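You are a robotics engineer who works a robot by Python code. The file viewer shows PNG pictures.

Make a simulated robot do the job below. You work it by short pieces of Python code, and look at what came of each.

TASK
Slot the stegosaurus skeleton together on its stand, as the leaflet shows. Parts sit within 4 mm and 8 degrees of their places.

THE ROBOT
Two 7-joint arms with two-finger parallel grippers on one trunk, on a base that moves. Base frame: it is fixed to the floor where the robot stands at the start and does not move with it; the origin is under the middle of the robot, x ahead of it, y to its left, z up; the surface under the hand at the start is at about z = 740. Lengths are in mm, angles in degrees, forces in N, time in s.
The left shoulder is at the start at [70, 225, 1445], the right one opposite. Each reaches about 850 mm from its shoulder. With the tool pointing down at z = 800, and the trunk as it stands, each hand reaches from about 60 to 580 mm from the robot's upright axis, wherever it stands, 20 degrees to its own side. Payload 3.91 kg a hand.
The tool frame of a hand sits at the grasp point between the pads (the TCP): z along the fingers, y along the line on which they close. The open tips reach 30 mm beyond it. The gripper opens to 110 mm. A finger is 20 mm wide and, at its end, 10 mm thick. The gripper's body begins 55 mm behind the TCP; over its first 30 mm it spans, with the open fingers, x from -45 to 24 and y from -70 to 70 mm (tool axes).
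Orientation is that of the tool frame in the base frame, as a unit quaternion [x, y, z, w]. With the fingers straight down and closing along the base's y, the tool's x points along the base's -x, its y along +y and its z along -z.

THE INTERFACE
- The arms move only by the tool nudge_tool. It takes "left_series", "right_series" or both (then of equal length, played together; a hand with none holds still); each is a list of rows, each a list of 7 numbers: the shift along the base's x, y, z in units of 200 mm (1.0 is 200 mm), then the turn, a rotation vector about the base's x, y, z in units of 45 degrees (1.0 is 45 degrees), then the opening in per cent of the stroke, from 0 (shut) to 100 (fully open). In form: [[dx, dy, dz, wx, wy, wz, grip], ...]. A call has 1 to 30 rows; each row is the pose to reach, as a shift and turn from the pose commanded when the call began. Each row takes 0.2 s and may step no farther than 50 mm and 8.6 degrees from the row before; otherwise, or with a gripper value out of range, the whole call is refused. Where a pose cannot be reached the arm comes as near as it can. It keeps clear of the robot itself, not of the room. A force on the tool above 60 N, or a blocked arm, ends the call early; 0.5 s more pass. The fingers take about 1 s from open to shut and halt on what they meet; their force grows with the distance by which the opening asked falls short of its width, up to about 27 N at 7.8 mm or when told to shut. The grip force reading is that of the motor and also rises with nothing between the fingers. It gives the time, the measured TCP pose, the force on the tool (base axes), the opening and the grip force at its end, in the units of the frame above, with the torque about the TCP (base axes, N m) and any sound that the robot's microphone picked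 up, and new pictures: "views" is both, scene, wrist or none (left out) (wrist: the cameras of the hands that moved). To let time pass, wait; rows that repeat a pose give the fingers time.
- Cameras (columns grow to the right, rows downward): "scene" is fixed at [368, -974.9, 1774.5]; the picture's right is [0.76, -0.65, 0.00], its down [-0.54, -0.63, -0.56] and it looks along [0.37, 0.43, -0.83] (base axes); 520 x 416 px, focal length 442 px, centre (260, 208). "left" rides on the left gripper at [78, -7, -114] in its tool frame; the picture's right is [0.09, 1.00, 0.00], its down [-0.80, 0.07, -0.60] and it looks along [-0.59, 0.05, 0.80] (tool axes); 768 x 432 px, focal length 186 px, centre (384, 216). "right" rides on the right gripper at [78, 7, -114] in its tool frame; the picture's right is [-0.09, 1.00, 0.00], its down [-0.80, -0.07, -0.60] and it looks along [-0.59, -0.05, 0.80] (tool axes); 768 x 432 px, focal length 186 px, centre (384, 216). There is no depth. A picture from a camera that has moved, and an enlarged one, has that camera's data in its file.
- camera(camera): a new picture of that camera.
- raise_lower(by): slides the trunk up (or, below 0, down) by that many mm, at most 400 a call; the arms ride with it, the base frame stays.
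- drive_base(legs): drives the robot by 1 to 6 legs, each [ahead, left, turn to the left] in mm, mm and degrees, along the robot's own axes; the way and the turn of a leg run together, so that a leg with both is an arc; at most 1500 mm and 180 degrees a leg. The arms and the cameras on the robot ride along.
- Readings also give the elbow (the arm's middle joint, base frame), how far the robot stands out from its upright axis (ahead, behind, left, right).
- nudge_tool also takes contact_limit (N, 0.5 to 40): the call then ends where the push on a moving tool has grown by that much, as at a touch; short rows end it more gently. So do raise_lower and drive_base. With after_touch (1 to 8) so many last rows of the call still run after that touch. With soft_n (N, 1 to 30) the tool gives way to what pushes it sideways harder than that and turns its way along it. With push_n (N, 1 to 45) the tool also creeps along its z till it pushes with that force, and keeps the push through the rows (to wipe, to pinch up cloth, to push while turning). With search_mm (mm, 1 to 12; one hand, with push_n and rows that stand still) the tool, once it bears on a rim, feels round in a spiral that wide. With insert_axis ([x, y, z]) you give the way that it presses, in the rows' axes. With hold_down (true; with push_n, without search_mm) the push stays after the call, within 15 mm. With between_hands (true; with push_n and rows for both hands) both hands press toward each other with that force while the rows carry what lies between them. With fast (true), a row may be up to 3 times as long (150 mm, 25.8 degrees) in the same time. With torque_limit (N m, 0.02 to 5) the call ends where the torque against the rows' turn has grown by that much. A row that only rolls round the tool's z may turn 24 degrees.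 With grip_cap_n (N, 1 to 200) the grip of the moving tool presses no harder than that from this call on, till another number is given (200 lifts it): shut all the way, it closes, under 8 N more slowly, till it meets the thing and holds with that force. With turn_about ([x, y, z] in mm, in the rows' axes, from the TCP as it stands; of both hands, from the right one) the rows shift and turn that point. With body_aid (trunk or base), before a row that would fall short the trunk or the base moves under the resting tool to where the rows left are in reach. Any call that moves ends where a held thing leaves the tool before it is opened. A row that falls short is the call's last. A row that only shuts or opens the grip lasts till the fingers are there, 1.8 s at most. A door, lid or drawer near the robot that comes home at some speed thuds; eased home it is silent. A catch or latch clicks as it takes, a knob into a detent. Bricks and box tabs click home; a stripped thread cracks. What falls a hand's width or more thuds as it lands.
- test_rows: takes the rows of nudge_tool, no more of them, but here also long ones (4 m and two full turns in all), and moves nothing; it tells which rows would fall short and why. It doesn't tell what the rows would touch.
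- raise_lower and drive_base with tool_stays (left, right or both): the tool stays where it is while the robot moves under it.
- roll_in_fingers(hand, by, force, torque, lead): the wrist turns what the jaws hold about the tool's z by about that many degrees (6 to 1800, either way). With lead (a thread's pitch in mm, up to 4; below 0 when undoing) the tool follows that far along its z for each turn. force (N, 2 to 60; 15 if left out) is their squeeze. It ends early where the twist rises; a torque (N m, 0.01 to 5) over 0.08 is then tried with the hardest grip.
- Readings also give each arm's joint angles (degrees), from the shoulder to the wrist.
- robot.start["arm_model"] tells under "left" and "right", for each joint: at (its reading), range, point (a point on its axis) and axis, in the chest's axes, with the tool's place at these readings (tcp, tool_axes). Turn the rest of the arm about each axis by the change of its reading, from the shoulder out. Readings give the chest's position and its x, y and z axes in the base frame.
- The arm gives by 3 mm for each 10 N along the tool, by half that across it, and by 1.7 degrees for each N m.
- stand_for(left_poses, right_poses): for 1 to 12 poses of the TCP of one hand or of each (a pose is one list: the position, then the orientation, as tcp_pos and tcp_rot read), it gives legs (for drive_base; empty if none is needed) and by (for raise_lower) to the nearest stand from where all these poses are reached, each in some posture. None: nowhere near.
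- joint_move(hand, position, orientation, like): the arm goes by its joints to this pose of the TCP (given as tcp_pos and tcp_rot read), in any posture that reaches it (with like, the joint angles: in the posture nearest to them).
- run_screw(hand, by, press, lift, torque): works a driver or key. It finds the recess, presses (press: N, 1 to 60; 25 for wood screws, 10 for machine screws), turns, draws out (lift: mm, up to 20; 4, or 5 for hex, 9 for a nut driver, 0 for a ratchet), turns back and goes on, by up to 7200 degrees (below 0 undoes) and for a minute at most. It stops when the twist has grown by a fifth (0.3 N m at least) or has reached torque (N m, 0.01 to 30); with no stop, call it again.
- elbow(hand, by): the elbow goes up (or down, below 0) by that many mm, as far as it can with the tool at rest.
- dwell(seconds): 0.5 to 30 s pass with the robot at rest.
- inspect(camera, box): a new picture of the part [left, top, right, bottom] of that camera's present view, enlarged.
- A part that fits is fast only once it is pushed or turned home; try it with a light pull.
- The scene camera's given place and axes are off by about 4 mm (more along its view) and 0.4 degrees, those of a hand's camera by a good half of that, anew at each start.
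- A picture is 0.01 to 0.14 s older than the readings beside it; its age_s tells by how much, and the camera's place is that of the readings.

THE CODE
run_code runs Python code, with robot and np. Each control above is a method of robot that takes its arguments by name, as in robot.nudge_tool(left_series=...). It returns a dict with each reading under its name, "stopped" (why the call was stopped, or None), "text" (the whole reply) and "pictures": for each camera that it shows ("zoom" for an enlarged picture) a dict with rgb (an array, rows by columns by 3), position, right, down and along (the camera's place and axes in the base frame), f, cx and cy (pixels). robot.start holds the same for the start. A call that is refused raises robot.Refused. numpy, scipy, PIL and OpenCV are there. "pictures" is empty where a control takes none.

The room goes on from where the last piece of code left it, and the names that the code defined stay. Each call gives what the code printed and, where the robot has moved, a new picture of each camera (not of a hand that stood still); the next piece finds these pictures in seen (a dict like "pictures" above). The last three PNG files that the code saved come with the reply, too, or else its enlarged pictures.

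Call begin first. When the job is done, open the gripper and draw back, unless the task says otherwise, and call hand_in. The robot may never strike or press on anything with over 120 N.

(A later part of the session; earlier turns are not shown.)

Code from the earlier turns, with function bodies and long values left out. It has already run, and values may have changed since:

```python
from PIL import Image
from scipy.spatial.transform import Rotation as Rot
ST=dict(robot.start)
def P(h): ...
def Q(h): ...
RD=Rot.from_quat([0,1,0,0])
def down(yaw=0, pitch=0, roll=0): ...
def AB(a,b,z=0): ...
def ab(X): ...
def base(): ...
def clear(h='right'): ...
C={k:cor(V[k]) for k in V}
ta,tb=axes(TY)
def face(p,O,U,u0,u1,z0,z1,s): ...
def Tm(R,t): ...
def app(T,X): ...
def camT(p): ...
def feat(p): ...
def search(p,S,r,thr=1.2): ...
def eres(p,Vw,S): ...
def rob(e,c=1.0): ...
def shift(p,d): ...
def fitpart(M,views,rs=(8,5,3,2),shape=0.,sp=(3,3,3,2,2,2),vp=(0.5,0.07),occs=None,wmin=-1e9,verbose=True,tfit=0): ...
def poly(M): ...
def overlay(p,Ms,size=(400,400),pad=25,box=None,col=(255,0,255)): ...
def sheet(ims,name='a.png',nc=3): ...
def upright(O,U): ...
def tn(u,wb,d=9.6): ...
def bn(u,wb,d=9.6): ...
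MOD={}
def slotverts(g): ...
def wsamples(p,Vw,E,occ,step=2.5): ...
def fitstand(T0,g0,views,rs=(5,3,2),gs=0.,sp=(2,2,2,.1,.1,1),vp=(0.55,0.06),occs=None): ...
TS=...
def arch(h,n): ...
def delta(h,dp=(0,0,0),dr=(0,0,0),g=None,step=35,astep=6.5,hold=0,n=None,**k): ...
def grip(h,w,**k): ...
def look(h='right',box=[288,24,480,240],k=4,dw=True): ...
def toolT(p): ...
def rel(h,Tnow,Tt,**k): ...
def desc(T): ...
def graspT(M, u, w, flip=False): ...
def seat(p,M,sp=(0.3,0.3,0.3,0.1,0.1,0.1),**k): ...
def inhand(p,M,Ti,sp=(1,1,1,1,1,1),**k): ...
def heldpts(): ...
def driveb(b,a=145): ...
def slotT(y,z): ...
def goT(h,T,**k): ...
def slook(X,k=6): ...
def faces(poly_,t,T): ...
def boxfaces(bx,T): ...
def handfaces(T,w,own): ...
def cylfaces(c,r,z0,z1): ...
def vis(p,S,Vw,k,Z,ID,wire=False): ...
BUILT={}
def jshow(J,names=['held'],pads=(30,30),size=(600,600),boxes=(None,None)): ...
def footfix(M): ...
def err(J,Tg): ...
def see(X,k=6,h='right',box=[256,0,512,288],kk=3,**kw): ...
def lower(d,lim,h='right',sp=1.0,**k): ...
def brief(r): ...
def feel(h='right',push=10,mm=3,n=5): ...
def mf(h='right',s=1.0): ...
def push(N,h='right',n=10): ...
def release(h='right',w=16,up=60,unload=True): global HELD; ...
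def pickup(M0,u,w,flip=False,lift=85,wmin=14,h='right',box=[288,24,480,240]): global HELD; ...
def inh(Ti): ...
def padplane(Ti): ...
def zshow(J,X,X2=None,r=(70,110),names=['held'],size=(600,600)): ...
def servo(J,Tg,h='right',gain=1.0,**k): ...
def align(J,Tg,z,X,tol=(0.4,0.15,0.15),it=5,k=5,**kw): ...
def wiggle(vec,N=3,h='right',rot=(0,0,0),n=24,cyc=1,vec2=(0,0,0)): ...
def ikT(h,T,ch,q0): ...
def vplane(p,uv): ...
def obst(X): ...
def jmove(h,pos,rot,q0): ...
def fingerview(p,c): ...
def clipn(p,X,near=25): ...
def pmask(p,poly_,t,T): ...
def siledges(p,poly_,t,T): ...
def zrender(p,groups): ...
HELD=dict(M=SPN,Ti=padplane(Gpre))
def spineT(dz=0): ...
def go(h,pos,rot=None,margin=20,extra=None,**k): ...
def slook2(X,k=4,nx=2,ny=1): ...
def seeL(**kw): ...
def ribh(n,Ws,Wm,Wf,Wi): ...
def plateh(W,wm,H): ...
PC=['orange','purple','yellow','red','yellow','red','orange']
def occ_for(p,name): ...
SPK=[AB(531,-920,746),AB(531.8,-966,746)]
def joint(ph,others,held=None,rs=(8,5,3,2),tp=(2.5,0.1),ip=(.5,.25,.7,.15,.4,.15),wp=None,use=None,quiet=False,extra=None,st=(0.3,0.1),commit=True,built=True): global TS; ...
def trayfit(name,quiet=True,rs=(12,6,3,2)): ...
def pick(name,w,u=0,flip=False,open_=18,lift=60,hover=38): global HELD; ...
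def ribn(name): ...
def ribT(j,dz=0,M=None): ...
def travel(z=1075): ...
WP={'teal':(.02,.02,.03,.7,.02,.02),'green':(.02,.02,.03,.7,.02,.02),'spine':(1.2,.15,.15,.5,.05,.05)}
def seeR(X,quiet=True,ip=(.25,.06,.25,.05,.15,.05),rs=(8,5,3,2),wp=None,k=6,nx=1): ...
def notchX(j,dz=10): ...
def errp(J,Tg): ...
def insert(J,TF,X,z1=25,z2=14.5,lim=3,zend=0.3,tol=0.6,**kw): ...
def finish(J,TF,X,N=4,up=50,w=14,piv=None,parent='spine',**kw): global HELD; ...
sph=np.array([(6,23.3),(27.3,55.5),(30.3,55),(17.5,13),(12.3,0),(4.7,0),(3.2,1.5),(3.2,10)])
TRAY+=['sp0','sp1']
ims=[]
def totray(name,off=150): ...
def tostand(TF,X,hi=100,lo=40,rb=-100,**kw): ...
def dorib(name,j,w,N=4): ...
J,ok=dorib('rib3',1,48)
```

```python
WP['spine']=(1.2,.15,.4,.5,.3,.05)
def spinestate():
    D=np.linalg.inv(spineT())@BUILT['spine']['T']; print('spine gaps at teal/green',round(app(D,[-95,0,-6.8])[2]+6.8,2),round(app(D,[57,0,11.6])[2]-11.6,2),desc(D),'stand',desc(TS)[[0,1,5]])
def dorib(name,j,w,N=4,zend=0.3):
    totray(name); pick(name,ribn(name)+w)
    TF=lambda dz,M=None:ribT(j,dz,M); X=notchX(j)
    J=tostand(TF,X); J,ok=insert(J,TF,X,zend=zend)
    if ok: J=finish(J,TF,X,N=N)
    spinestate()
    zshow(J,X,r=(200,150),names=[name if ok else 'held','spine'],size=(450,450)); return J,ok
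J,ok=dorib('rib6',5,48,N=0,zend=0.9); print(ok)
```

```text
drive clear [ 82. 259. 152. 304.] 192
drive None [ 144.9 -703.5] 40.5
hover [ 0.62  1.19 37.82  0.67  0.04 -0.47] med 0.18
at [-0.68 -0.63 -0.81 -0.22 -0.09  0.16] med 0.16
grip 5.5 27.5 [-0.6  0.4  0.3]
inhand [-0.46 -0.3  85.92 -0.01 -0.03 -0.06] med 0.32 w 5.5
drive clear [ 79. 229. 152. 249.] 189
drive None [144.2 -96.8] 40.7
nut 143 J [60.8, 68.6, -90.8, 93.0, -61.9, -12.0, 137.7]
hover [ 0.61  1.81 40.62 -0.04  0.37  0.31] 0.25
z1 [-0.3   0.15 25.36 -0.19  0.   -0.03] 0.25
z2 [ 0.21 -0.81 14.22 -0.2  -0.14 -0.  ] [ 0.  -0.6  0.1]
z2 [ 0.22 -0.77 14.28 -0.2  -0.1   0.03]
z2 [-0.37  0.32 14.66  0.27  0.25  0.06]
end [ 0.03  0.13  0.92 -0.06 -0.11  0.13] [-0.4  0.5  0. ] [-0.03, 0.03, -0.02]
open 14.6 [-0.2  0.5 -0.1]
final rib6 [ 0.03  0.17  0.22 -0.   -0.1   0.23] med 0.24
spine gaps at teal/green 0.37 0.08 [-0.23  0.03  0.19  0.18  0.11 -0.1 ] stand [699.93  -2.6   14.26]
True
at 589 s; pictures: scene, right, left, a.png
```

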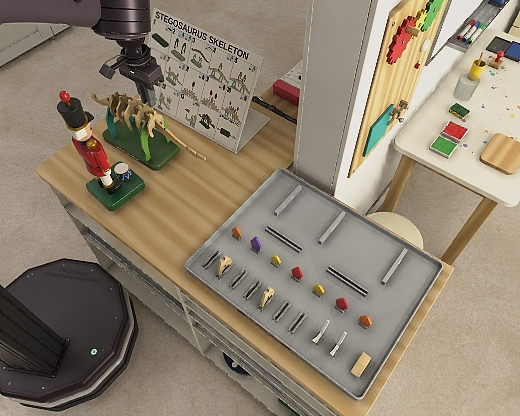

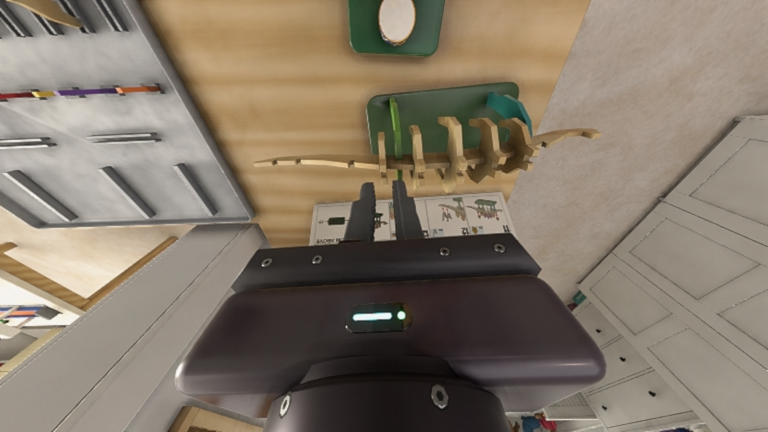

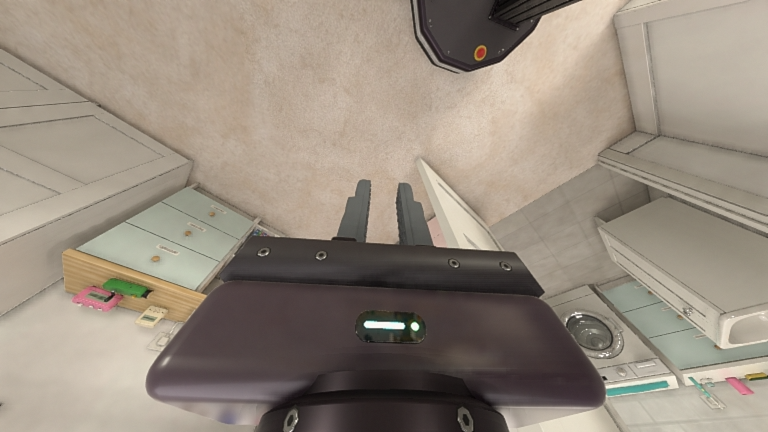

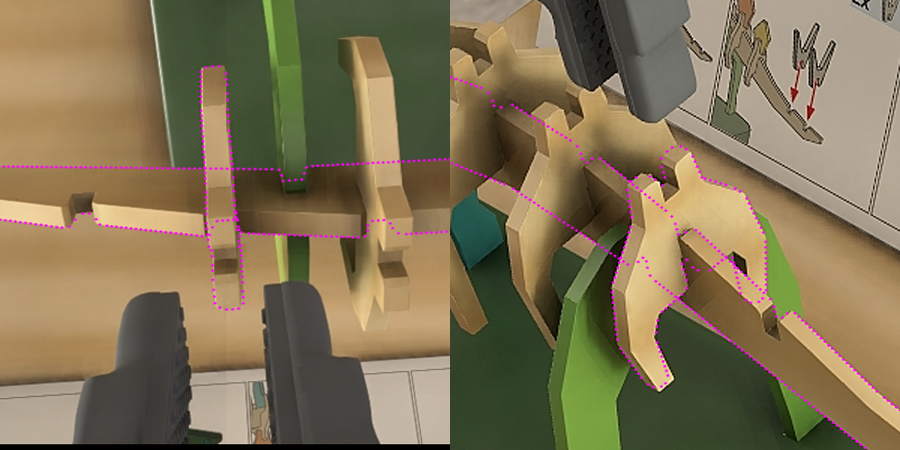

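```python
J,ok=dorib('rib1',0,49.5,N=0,zend=0.9); print(ok)
```

```text
drive clear [ 80. 259. 150. 305.] 191
drive None [ 142.8 -483.3] 40.5
hover [ 1.    0.21 39.02  0.24 -0.29 -0.27] med 0.16
at [-0.73  0.39 -0.49  0.41  0.45 -0.17] med 0.16
grip 5.5 26.9 [-0.6 -0.4 -0.2]
inhand [-0.49 -0.07 76.96 -0.1   0.31 -0.03] med 0.49 w 5.5
drive clear [ 81. 235. 152. 257.] 190
drive None [145.2 -99.7] 40.5
nut 196 J [65.2, 37.5, -93.9, 76.8, -66.5, -14.9, 153.3]
hover [ 1.05  2.11 41.52 -0.05 -0.27  0.1 ] 0.27
z1 [-0.49 -0.2  24.43 -0.27  0.08  0.06] 0.27
z2 [ 0.06 -1.02 14.56 -0.33  0.08  0.17] [ 0.5  0.  -0.4]
z2 [ 0.05  1.19 14.43  0.03 -0.4  -0.47]
z2 [ 0.06  0.52 14.87  0.2   0.34  0.05]
end [-0.1  -0.12  1.19 -0.11  0.1   0.04] [0.8 0.4 1.2] [-0.01, 0.03, -0.01]
open 14.3 [ 0.   0.6 -0.2]
final rib1 [-0.26 -0.18  0.06 -0.17  0.08  0.33] med 0.25
spine gaps at teal/green 0.12 -0.01 [0.17 0.02 0.04 0.2  0.05 0.04] stand [699.94  -2.34  14.3 ]
True
at 629 s; pictures: scene, right, left, a.png
```

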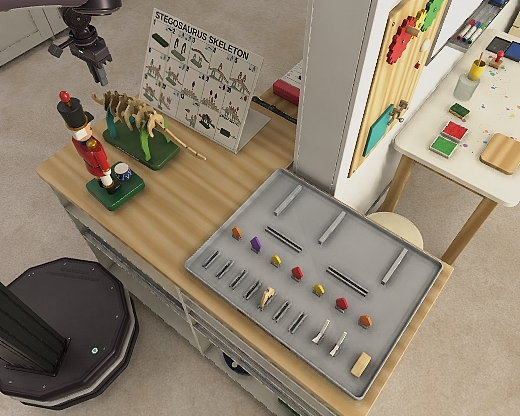

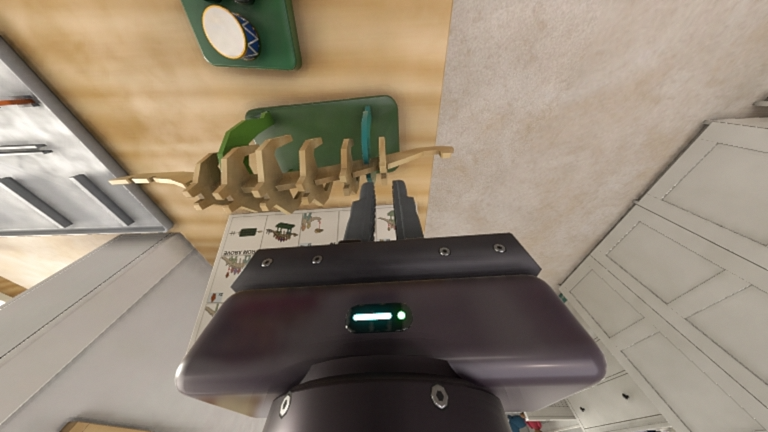

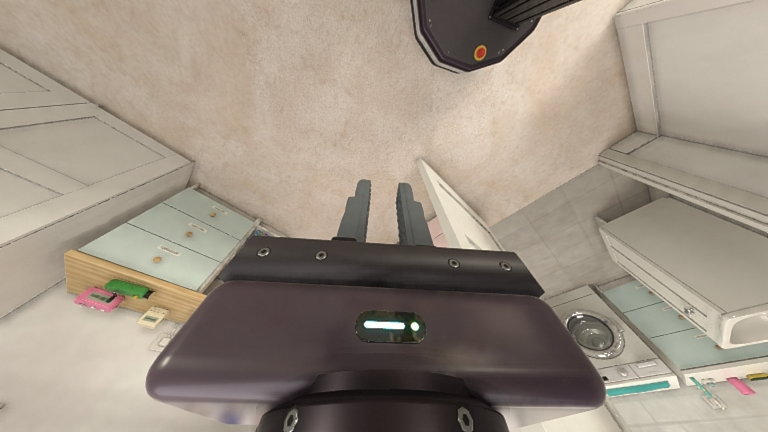

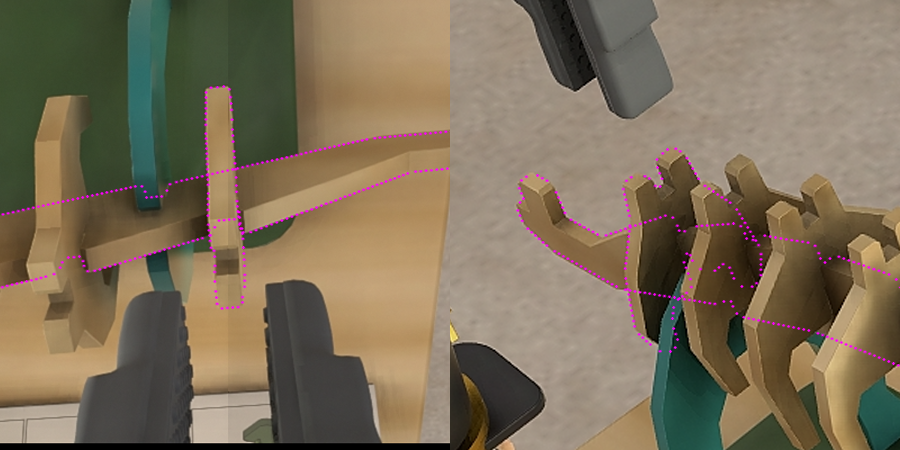

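```python
J,ok=dorib('rib4',6,49,N=0,zend=1.0); print(ok)
```

```text
drive clear [ 79. 261. 152. 304.] 189
drive None [ 148.7 -614.8] 40.4
hover [ 0.1   0.94 38.63  0.08 -0.16 -0.44] med 0.18
at [-0.07  0.28  0.19  0.24 -0.18  0.22] med 0.27
grip 5.5 26.9 [-0.1  0.2  1.6]
inhand [-0.22 -0.03 77.08 -0.1  -0.11 -0.02] med 0.41 w 5.5
drive clear [ 78. 239. 151. 258.] 188
drive None [ 143.5 -100.3] 40.8
nut 155 J [56.6, 71.3, -89.7, 90.2, -58.5, -10.2, 132.2]
hover [-1.18  2.09 39.39  0.16 -0.5   0.2 ] 0.25
z1 [ 0.23 -0.52 24.52  0.29  0.17  0.25] 0.28
z2 [-0.03 -0.52 14.91 -0.1  -0.16 -0.34] [0.  0.4 0.5]
end [ 0.03  0.4   1.45 -0.07 -0.12  0.14] [-0.1  0.3  0.2] [0.01, -0.02, -0.01]
open 14.2 [-0.7  0.8  0.2]
final rib4 [ 0.08  0.51  0.41  0.26 -0.28 -0.12] med 0.26
spine gaps at teal/green 0.1 -0.31 [-0.36  0.33 -0.16  0.23  0.16  0.11] stand [700.04  -2.49  14.34]
True
at 668 s; pictures: scene, right, a.png
```

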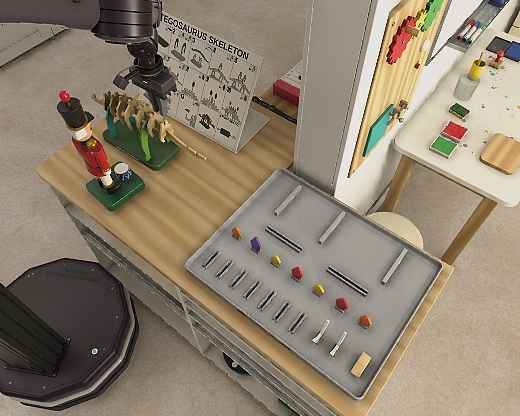

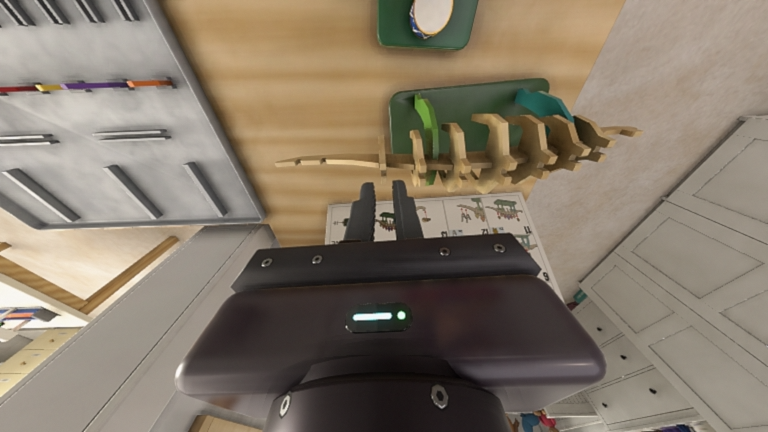

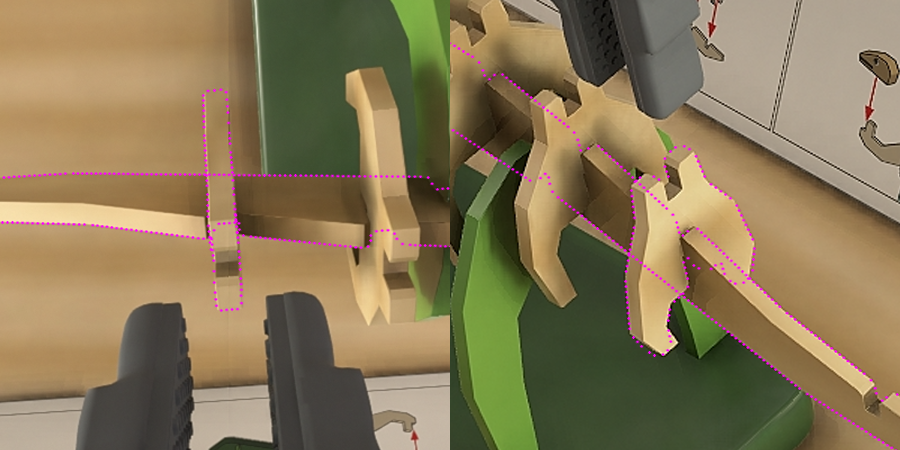

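```python
PS={'yellow':(14,24.4,42),'orange':(15,27.6,50),'red':(16,30.8,58),'purple':(17,34,66)}
def plateh(W,wm,H): return np.array([(2.7,H),(W,wm),(10.2,14.5),(10.2,0),(4.7,0),(3.2,1.5),(3.2,10)])
for i in range(7):
    n='pl%d'%i; M=dict(MOD[n],h=plateh(*PS[PC[i]])); M['T']=upright(np.r_[app(M['T'],[0,0,25])[:2],744.5],-tb)
    vs_=[C[k] for k in ['r0','r1','r2','t7','t8','t9','t10','t0','t4','f0','g0']]; oc=[occ_for(p,n) for p in vs_]
    M,vs=fitpart(M,vs_,rs=(8,4,2),shape=0.4,sp=(1,1,.2,.5,.2,.3),occs=oc,wmin=12,vp=(0.6,.07),verbose=False); MOD[n]=M
    print(n,ab(M['T'][:3,3]).round(1),M['h'][:3].round(1).tolist())
RIBAT={3:'rib2',2:'rib0',4:'rib5',1:'rib3',5:'rib6',0:'rib1',6:'rib4'}
def plateT(j,dz=0,M=None):
    M=M or HELD['M']; Rb=BUILT[RIBAT[j]]; X=app(Rb['T'],[0,0,Rb['h'][0,1]]); R=BUILT['spine']['T'][:3,:3]
    return Tm(R,X+R@[0,0,dz-M['h'][-1,1]])
totray('pl1'); J=pick('pl1',60)
sheet([overlay(J['vs'][0],[J['ob']['held']],(400,400),pad=60)],'b.png',nc=1)
j=3; TF=lambda dz,M=None:plateT(j,dz,M); X=notchX(j,35)
J=tostand(TF,X,lo=35)
zshow(J,X,r=(200,130),names=['held','rib2'])
```

```text
pl0 [ 618.4 -588.1  744.4] [[2.9, 50.0], [15.1, 27.4], [10.6, 14.3]]
pl1 [ 619.5 -654.1  744.4] [[2.8, 66.1], [17.1, 33.5], [10.5, 14.3]]
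pl2 [ 620.9 -719.9  744.4] [[2.9, 42.0], [14.4, 24.1], [10.5, 14.4]]
pl3 [ 622.1 -785.7  744.4] [[2.8, 58.0], [16.1, 30.4], [10.5, 14.4]]
pl4 [ 623.2 -851.6  744.4] [[2.8, 42.0], [14.4, 24.1], [10.4, 14.5]]
pl5 [ 624.2 -917.5  744.4] [[2.7, 58.1], [16.1, 30.3], [10.5, 14.4]]
pl6 [ 624.8 -983.   744.5] [[2.7, 50.2], [15.2, 27.2], [10.3, 14.5]]
drive clear [ 82. 260. 148. 306.] 189
drive None [ 147.5 -503.9] 40.4
hover [-0.67 -0.74 38.7   0.09  0.18  0.04] med 0.26
at [-0.32 -0.68 -1.06 -0.33 -0.28 -0.12] med 0.14
at [ 0.5  -0.03 -0.52 -0.21 -0.28  0.06] med 0.19
grip 5.0 27.3 [-0.5  0.2  0.9]
inhand [ 0.13 -0.29 59.6   0.05 -0.4  -0.  ] med 0.31 w 5.0
drive clear [ 70. 221. 140. 275.] 188
drive None [ 141.9 -101.7] 40.6
nut 158 J [68.1, 58.7, -92.8, 93.2, -68.7, -13.0, 58.1]
hover [-1.41  0.33 34.27  0.47  0.55  0.32] 0.23
at 695 s; pictures: scene, right, b.png, a.png
```

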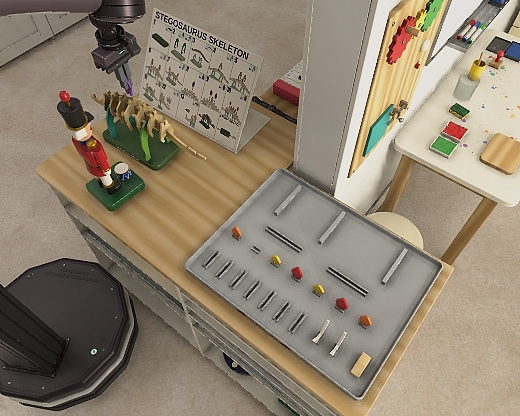

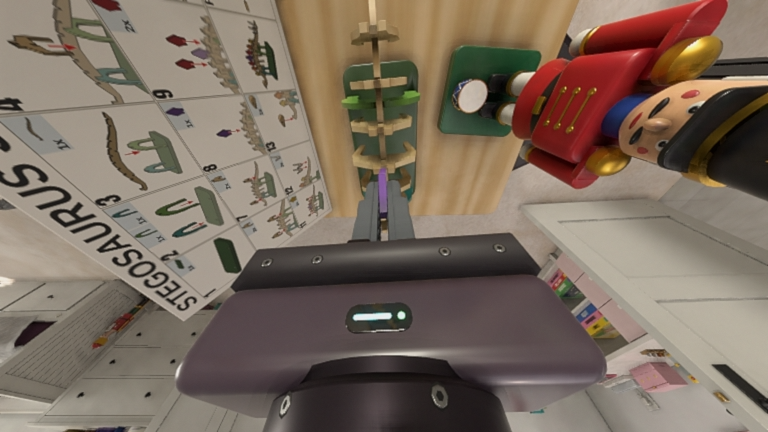

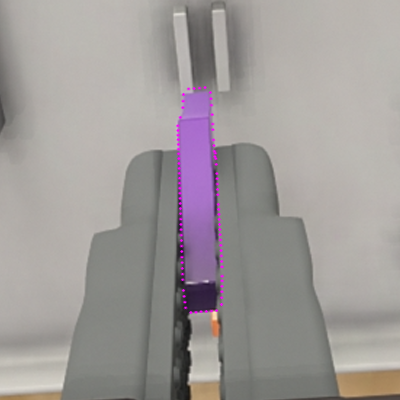

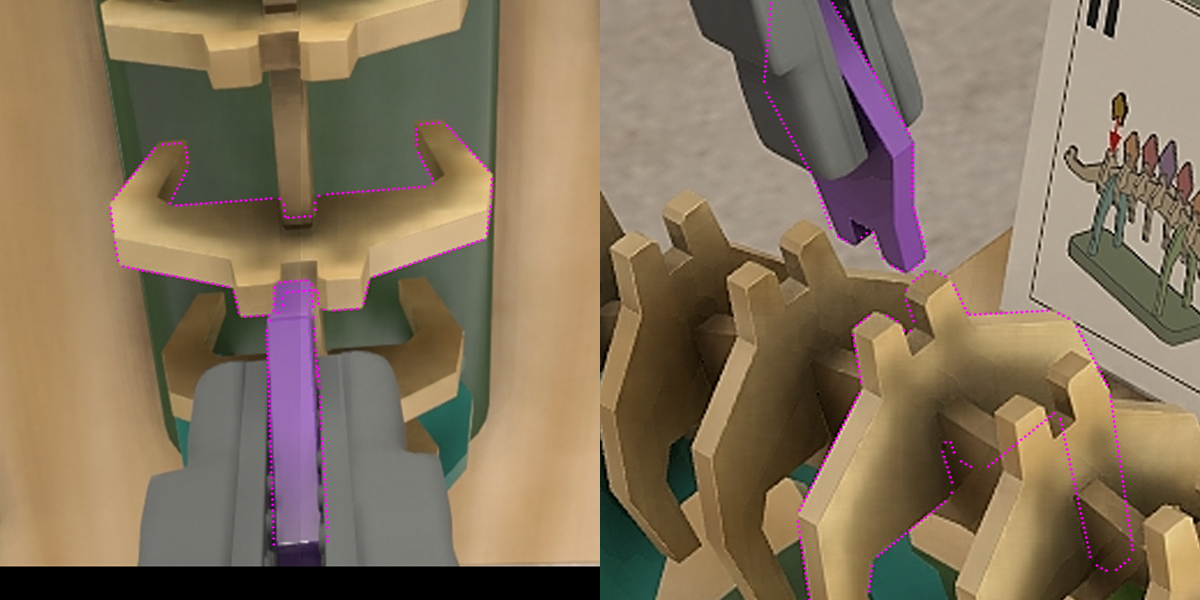

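```python
Th=J['ob']['held']['T']
Image.fromarray(face(J['vs'][1],app(Th,[0,-3,0]),Th[:3,0],-20,20,-8,32,10)).save('b.png')
J,ok=insert(J,TF,X,z1=22.5,z2=12,zend=0.3); print(ok)
zshow(J,X,r=(200,130),names=['held','rib2'],size=(500,500))
```

```text
z1 [-0.54 -0.57 22.55  0.05  0.24 -0.18] 0.24
z2 [ 0.36  0.01 12.9  -0.13 -0.28 -0.15] [-0.2  0.3 -0.4]
STOPPED: stopped in row 12 (right hand): the force on the tool changed by as much as was asked; the commanded pose now lies on the row's line, as far along as the tool got
end [ 0.16 -0.16  4.17 -0.07 -0.36 -0.17] [ 0.  -0.6 -0.7] [0.01, 0.0, 0.0]
False
at 702 s; pictures: scene, right, b.png, a.png
```

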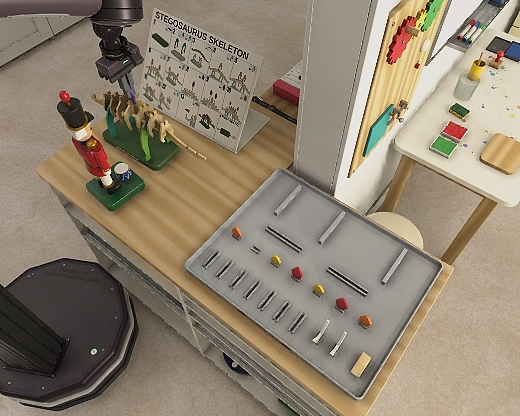

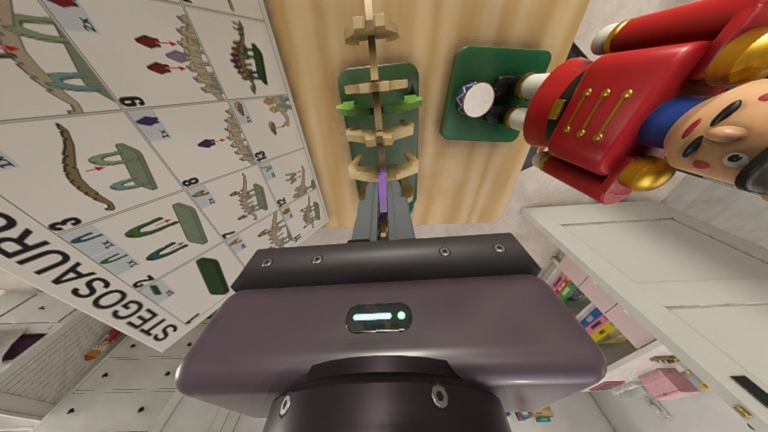

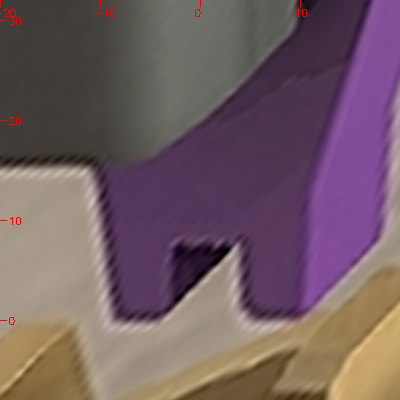

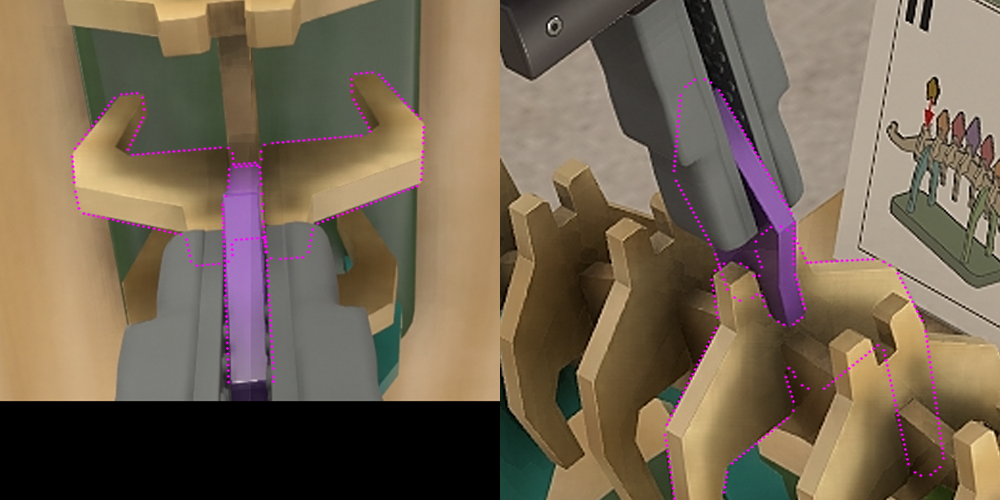

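```python
for i in range(7):
    M=MOD['pl%d'%i]; h=M['h'].copy(); h[3]=(9.4,0); h[-1]=(3.2,8.0); M['h']=h
HELD['M']=MOD['pl1']
J=finish(J,TF,X,N=4,parent=RIBAT[j],up=60); spinestate()
zshow(J,X,r=(200,130),names=['pl1','rib2'],size=(450,450))
def doplate(name,j,w,N=4,zend=0.5):
    totray(name); pick(name,w)
    TF=lambda dz,M=None:plateT(j,dz,M); X=notchX(j,35)
    J=tostand(TF,X,lo=35,hi=95); J,ok=insert(J,TF,X,z1=20.5,z2=12,zend=zend)
    if ok: J=finish(J,TF,X,N=N,parent=RIBAT[j],up=60)
    spinestate()
    zshow(J,X,r=(200,130),names=[name if ok else 'held',RIBAT[j]],size=(450,450)); return J,ok
```

```text
['t: 704.2'] moved [-0.3  0.4 -0.7] F [-0.4 -0.9  2.9] [0.02, -0.02, -0.03]
pushed [ 0.2  -0.23  0.44 -0.05 -0.23 -0.15]
open 14.4 [-0.2 -0.4 -0.4]
final pl1 [ 0.12  0.12 -0.41 -0.05 -0.38 -0.01] med 0.3
spine gaps at teal/green -0.52 -0.8 [-0.43  0.22 -0.69  0.12  0.1   0.06] stand [700.18  -2.16  14.46]
at 710 s; pictures: scene, right, a.png
```

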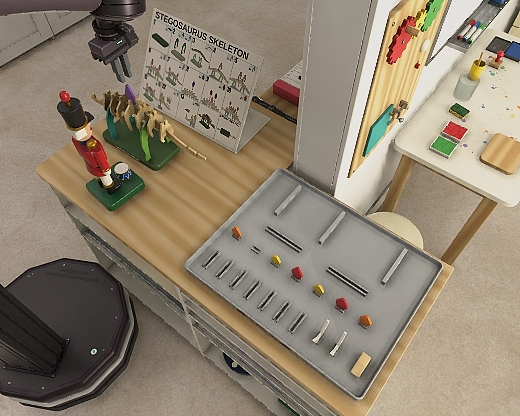

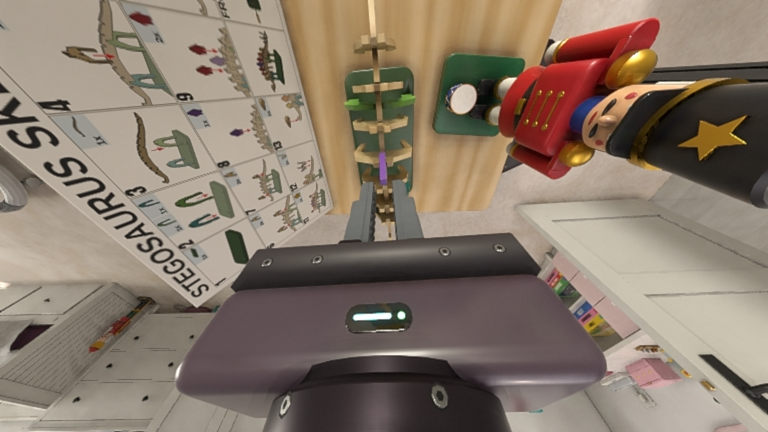

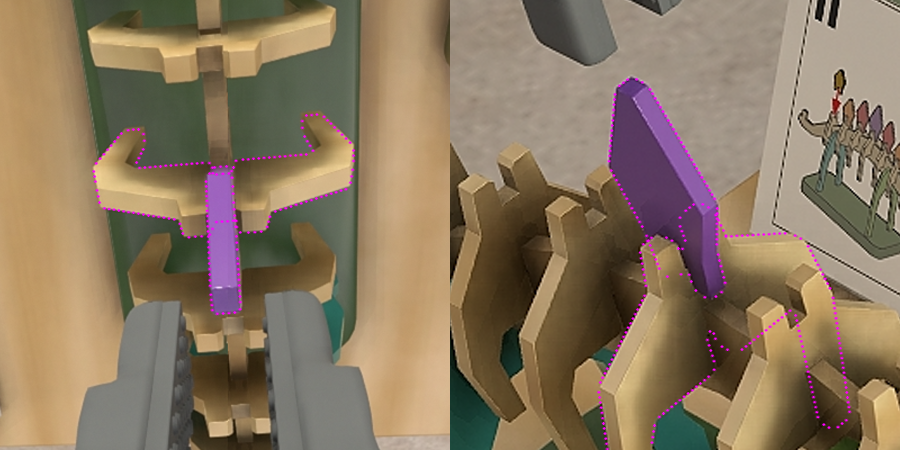

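```python
def tostand(TF,X,hi=100,lo=40,rb=-100,**kw):
    travel(1080); driveb(rb)
    T=TF(hi)@np.linalg.inv(HELD['Ti'])
    go('right',np.r_[T[:2,3],1080],Rot.from_matrix(T[:3,:3]),extra=heldpts()); goT('right',TF(lo)@np.linalg.inv(HELD['Ti'])); print('nut',clear(),'J',ST['right_joint angles'])
    J=seeR(X,rs=(14,8,5,3,2),ip=(.6,.1,.6,.1,.4,.1),**kw); e=errp(J,TF(0)); print('hover',e,round(J['med'],2))
    if abs(e[:2]).max()>4.5 or J['med']>0.5: raise Exception('unexpected pose at the stand')
    return J
def travel(z=1080):
    x,y,h=base(); b=ab([x,y,0])[1]
    if P('right')[2]<z-20: go('right',np.r_[P('right')[:2],z-10 if b>-300 else max(z-80,P('right')[2])],extra=heldpts())
    yaw=(Q('right')*RD.inv()).as_euler('ZYX',degrees=True)[0]
    go('right',AB(690,b-130,z),down(yaw if yaw>25 else 25),extra=heldpts())
WP['spine']=(1.2,.1,.2,.4,.2,.04)
# side clearance while hovering: the neighbours are 21 mm or more from the plate's line
J,ok=doplate('pl3',2,56); print(ok)
```

```text
drive clear [ 74. 220. 135. 308.] 194
drive None [ 146.5 -631.2] 40.4
hover [-0.46  0.67 39.08  0.35  0.08  0.09] med 0.19
at [-0.32 -0.38 -0.91 -0.39 -0.02 -0.5 ] med 0.13
grip 5.2 27.3 [-0.5 -0.5  0.3]
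inhand [ 0.07 -0.31 55.44  0.03 -0.08 -0.01] med 0.28 w 5.2
drive clear [ 71. 222. 140. 283.] 193
drive None [137. -99.] 40.6
nut 165 J [73.2, 52.1, -100.2, 90.1, -66.2, -10.4, 62.6]
hover [-0.27 -2.27 35.38 -0.11  0.15  0.07] 0.34
z1 [-0.92 -1.06 20.01 -0.1   0.21  0.07] 0.35
z1 [ 0.1  -0.08 20.86  0.15 -0.24  0.07]
z2 [ 0.65  0.54 11.65 -0.15  0.3   0.08] [ 0.6 -0.4 -0.2]
z2 [ 0.14  0.49 12.08 -0.18  0.12  0.05]
end [-0.48 -0.31  0.71 -0.13 -0.2  -0.26] [ 0.2 -0.4 -0.7] [-0.01, 0.01, -0.02]
['t: 748.6'] moved [-0.2 -0.1 -0.5] F [ 0.2 -0.4  3.5] [0.0, 0.02, 0.01]
pushed [-0.29 -0.36  0.15 -0.21 -0.15 -0.3 ]
open 14.3 [-1.   0.4 -0.8]
final pl3 [-0.4  -0.26 -0.08 -0.28 -0.12  0.03] med 0.31
spine gaps at teal/green -0.59 -0.9 [-0.37  0.13 -0.79  0.12  0.12  0.18] stand [700.18  -1.31  14.38]
True
at 754 s; pictures: scene, right, left, a.png
```

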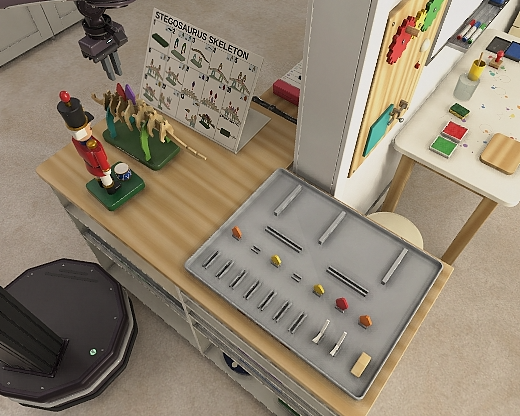

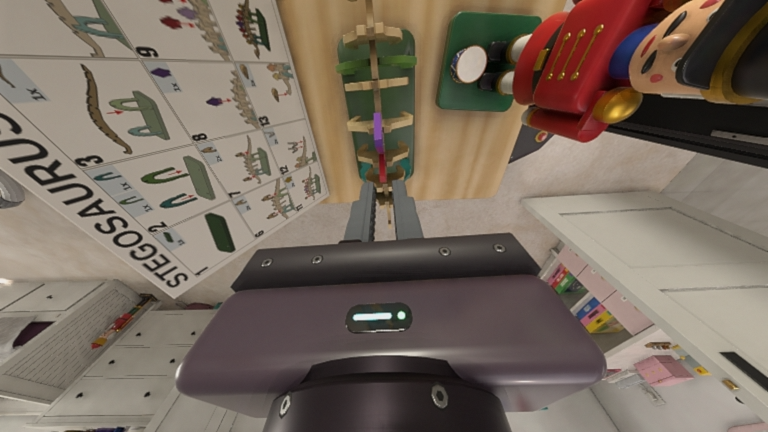

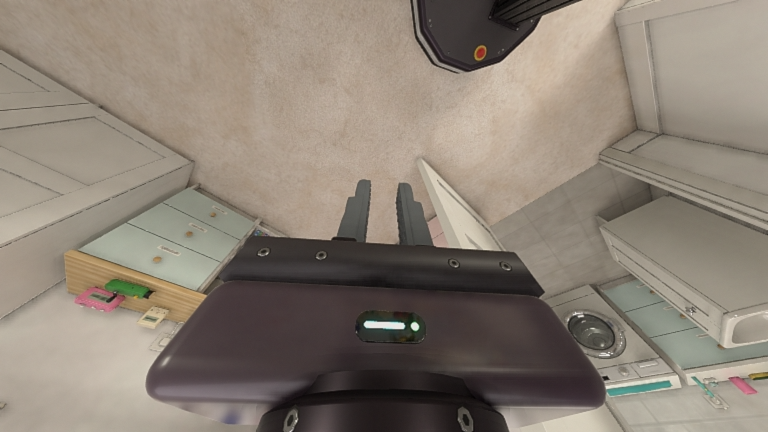

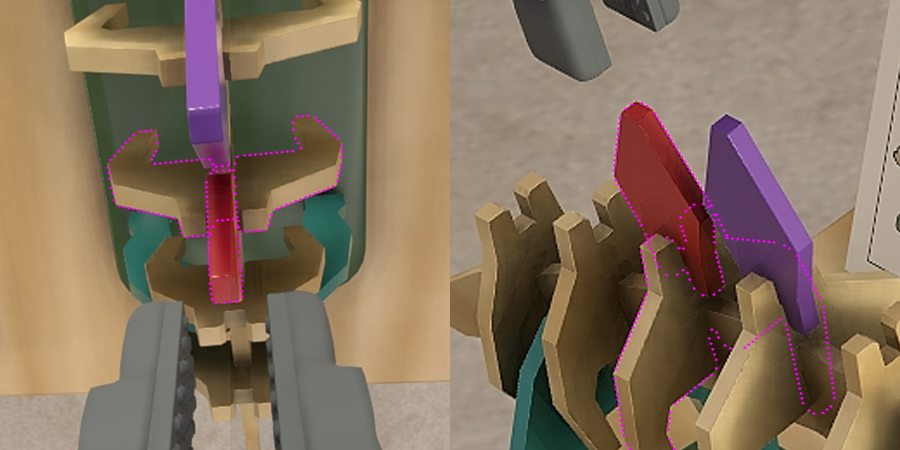

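```python
J,ok=doplate('pl5',4,56); print(ok)
```

```text
drive clear [ 73. 221. 133. 309.] 194
drive None [ 147.6 -775.8] 40.4
hover [ 1.27 -0.66 37.47  0.27  0.06 -0.03] med 0.36
at [ 0.55 -0.1  -0.23  0.19 -0.26  0.27] med 0.3
grip 5.3 26.9 [-0.2 -0.5  0. ]
inhand [ 0.37 -0.3  55.66  0.04 -0.17 -0.01] med 0.12 w 5.3
drive clear [ 68. 226. 143. 285.] 192
drive None [ 152.6 -100. ] 40.3
nut 150 J [68.0, 64.9, -95.0, 96.3, -65.9, -12.3, 54.6]
hover [ 1.07 -0.37 33.41  0.18 -0.16  0.45] 0.25
z1 [-0.12 -0.27 20.86 -0.24  0.18 -0.06] 0.25
z2 [ 0.74 -0.05 11.74  0.02 -0.32 -0.04] [-0.4 -0.5  1.1]
z2 [ 0.77  0.07 11.83  0.   -0.33 -0.05]
z2 [-0.41 -0.44 12.28  0.15  0.38 -0.06]
end [-0.26 -0.48  0.31 -0.14 -0.16 -0.04] [ 0.3 -0.2 -0.1] [0.03, 0.0, -0.02]
['t: 793.7'] moved [ 0.2 -0.1 -0.3] F [ 0.5 -0.9  4.4] [-0.01, 0.02, 0.01]
pushed [-0.56 -0.08 -0.29  0.16 -0.08  0.02]
open 14.1 [ 0.  -0.6  0.6]
final pl5 [-0.55  0.21 -0.44 -0.21 -0.6  -0.09] med 0.31
spine gaps at teal/green -0.0 -0.23 [-0.31  0.21 -0.15  0.18  0.09 -0.01] stand [700.12  -2.45  14.47]
True
at 799 s; pictures: scene, right, left, a.png
```

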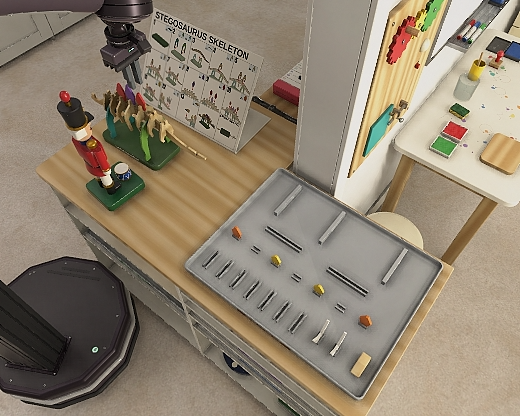

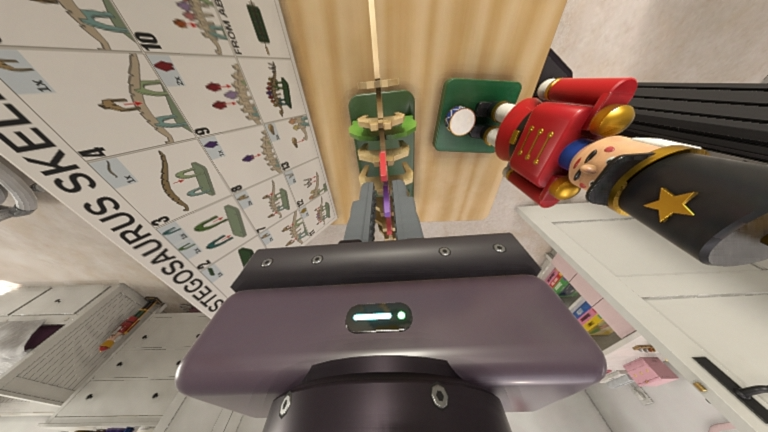

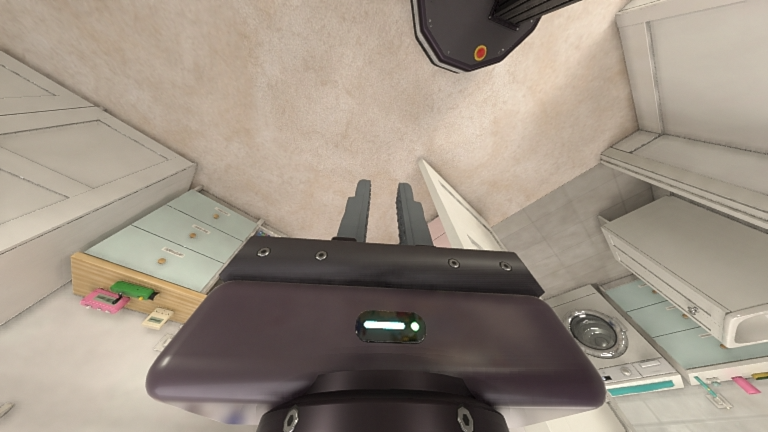

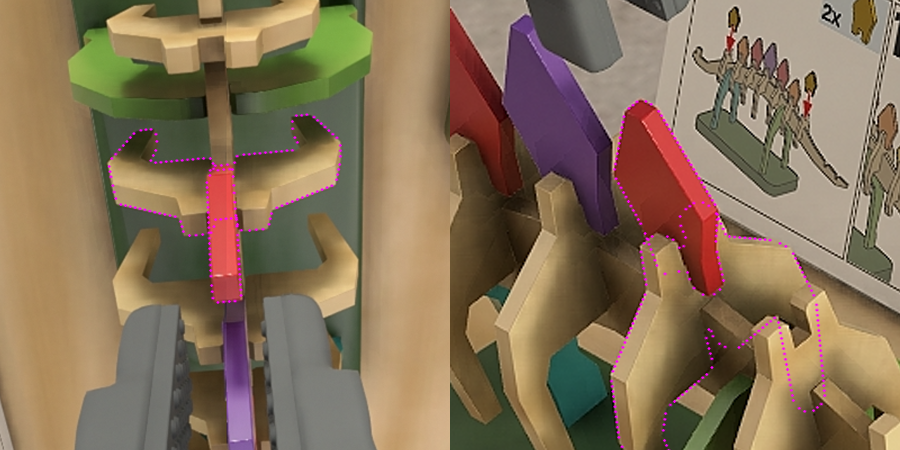

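```python
J,ok=doplate('pl0',1,53); print(ok)
```

```text
drive clear [ 71. 225. 148. 312.] 193
drive None [ 136.  -441.3] 40.3
hover [-0.97  0.01 37.59 -0.   -0.4  -0.13] med 0.1
at [ 0.05 -0.2  -0.23  0.32  0.14  0.24] med 0.13
grip 5.1 27.5 [ 0.  -0.4 -0.6]
inhand [-0.01 -0.37 52.58  0.04  0.13 -0.02] med 0.14 w 5.1
drive clear [ 80. 215. 140. 288.] 200
drive None [148.9 -97.5] 40.5
nut 179 J [73.6, 45.9, -102.7, 87.4, -64.5, -10.6, 66.2]
hover [ 1.42  0.02 35.33  0.01 -0.03 -0.06] 0.34
z1 [ 0.06  0.12 21.22 -0.24  0.09  0.27] 0.36
z2 [-0.56 -0.19 12.1  -0.23 -0.12  0.21] [-0.3  0.2  0.5]
end [ 0.55  0.02  0.72 -0.    0.02 -0.13] [0.3 0.  0.4] [-0.01, 0.0, -0.03]
['t: 835.0'] moved [-0.1  1.2 -2. ] F [-0.7 -0.7  3.1] [-0.02, 0.02, 0.01]
pushed [ 0.28  0.34  0.2  -0.19  0.18 -0.08]
open 14.1 [ 1.  -0.7 -0.2]
final pl0 [-0.08  0.39 -0.03 -0.34 -0.17  0.35] med 0.34
spine gaps at teal/green -0.56 -0.71 [-0.32  0.11 -0.65  0.12  0.06 -0.01] stand [700.29  -1.9   14.44]
True
at 840 s; pictures: scene, right, left, a.png
```

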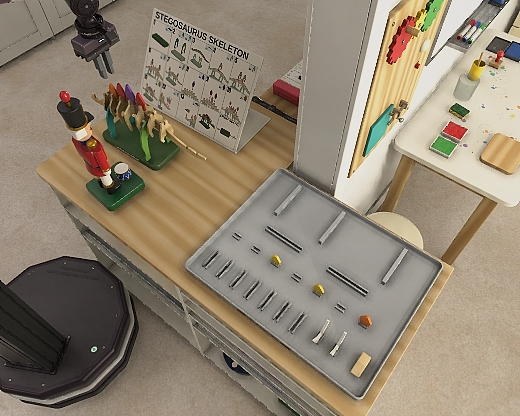

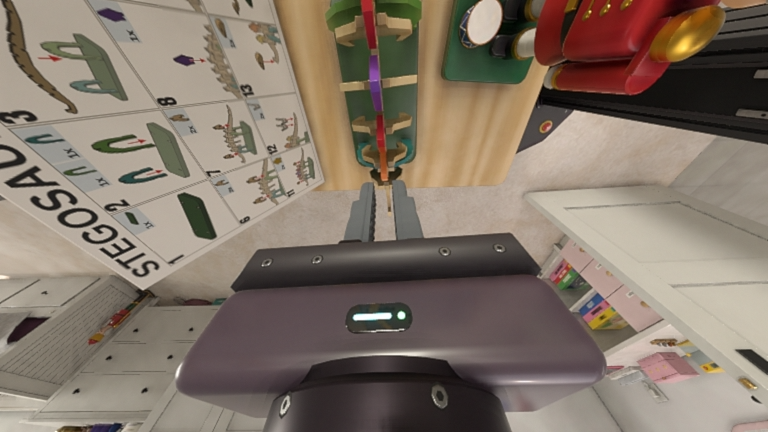

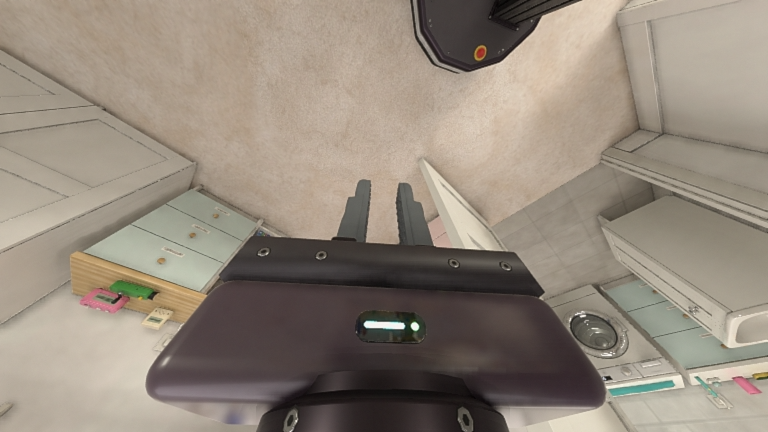

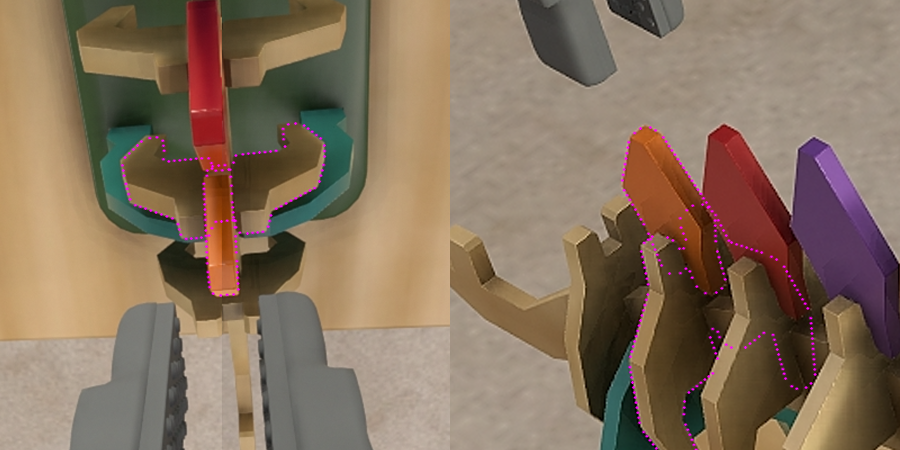

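```python
J,ok=doplate('pl6',5,53,N=0,zend=0.7); print(ok)
```

```text
drive clear [ 71. 223. 142. 310.] 193
drive None [ 143.4 -836.9] 39.7
hover [-0.95 -1.66 39.81 -0.78  0.11 -0.22] med 0.12
at [ 0.49  0.39 -1.62  0.48 -0.03 -0.14] med 0.11
at [ 0.51  0.23 -1.09  0.49 -0.02 -0.16] med 0.12
at [-0.    0.35 -0.23  0.53 -0.01 -0.16] med 0.12
grip 5.4 27.6 [ 0.   0.  -0.2]
inhand [-0.22 -0.26 52.81  0.01 -0.17 -0.02] med 0.27 w 5.4
drive clear [ 77. 217. 137. 286.] 196
drive None [144. -96.] 40.4
nut 150 J [70.2, 69.4, -100.9, 94.7, -60.8, -9.4, 49.5]
hover [ 0.17  0.3  34.27 -0.4  -0.25  0.25] 0.34
z1 [-0.13  0.28 20.34 -0.11 -0.    0.2 ] 0.34
z2 [-0.49 -0.05 11.92 -0.21 -0.09 -0.25] [-0.1  0.9  0.2]
end [0.51 0.2  0.68 0.16 0.19 0.2 ] [-0.2 -0.4  0.1] [-0.01, 0.0, 0.0]
open 14.3 [ 0.4  0.8 -0.7]
final pl6 [ 0.17  0.13 -0.08 -0.31 -0.45  0.46] med 0.32
spine gaps at teal/green 0.17 -0.33 [-0.34  0.4  -0.14  0.29  0.19 -0.05] stand [700.03  -2.55  14.4 ]
True
at 882 s; pictures: scene, right, left, a.png
```

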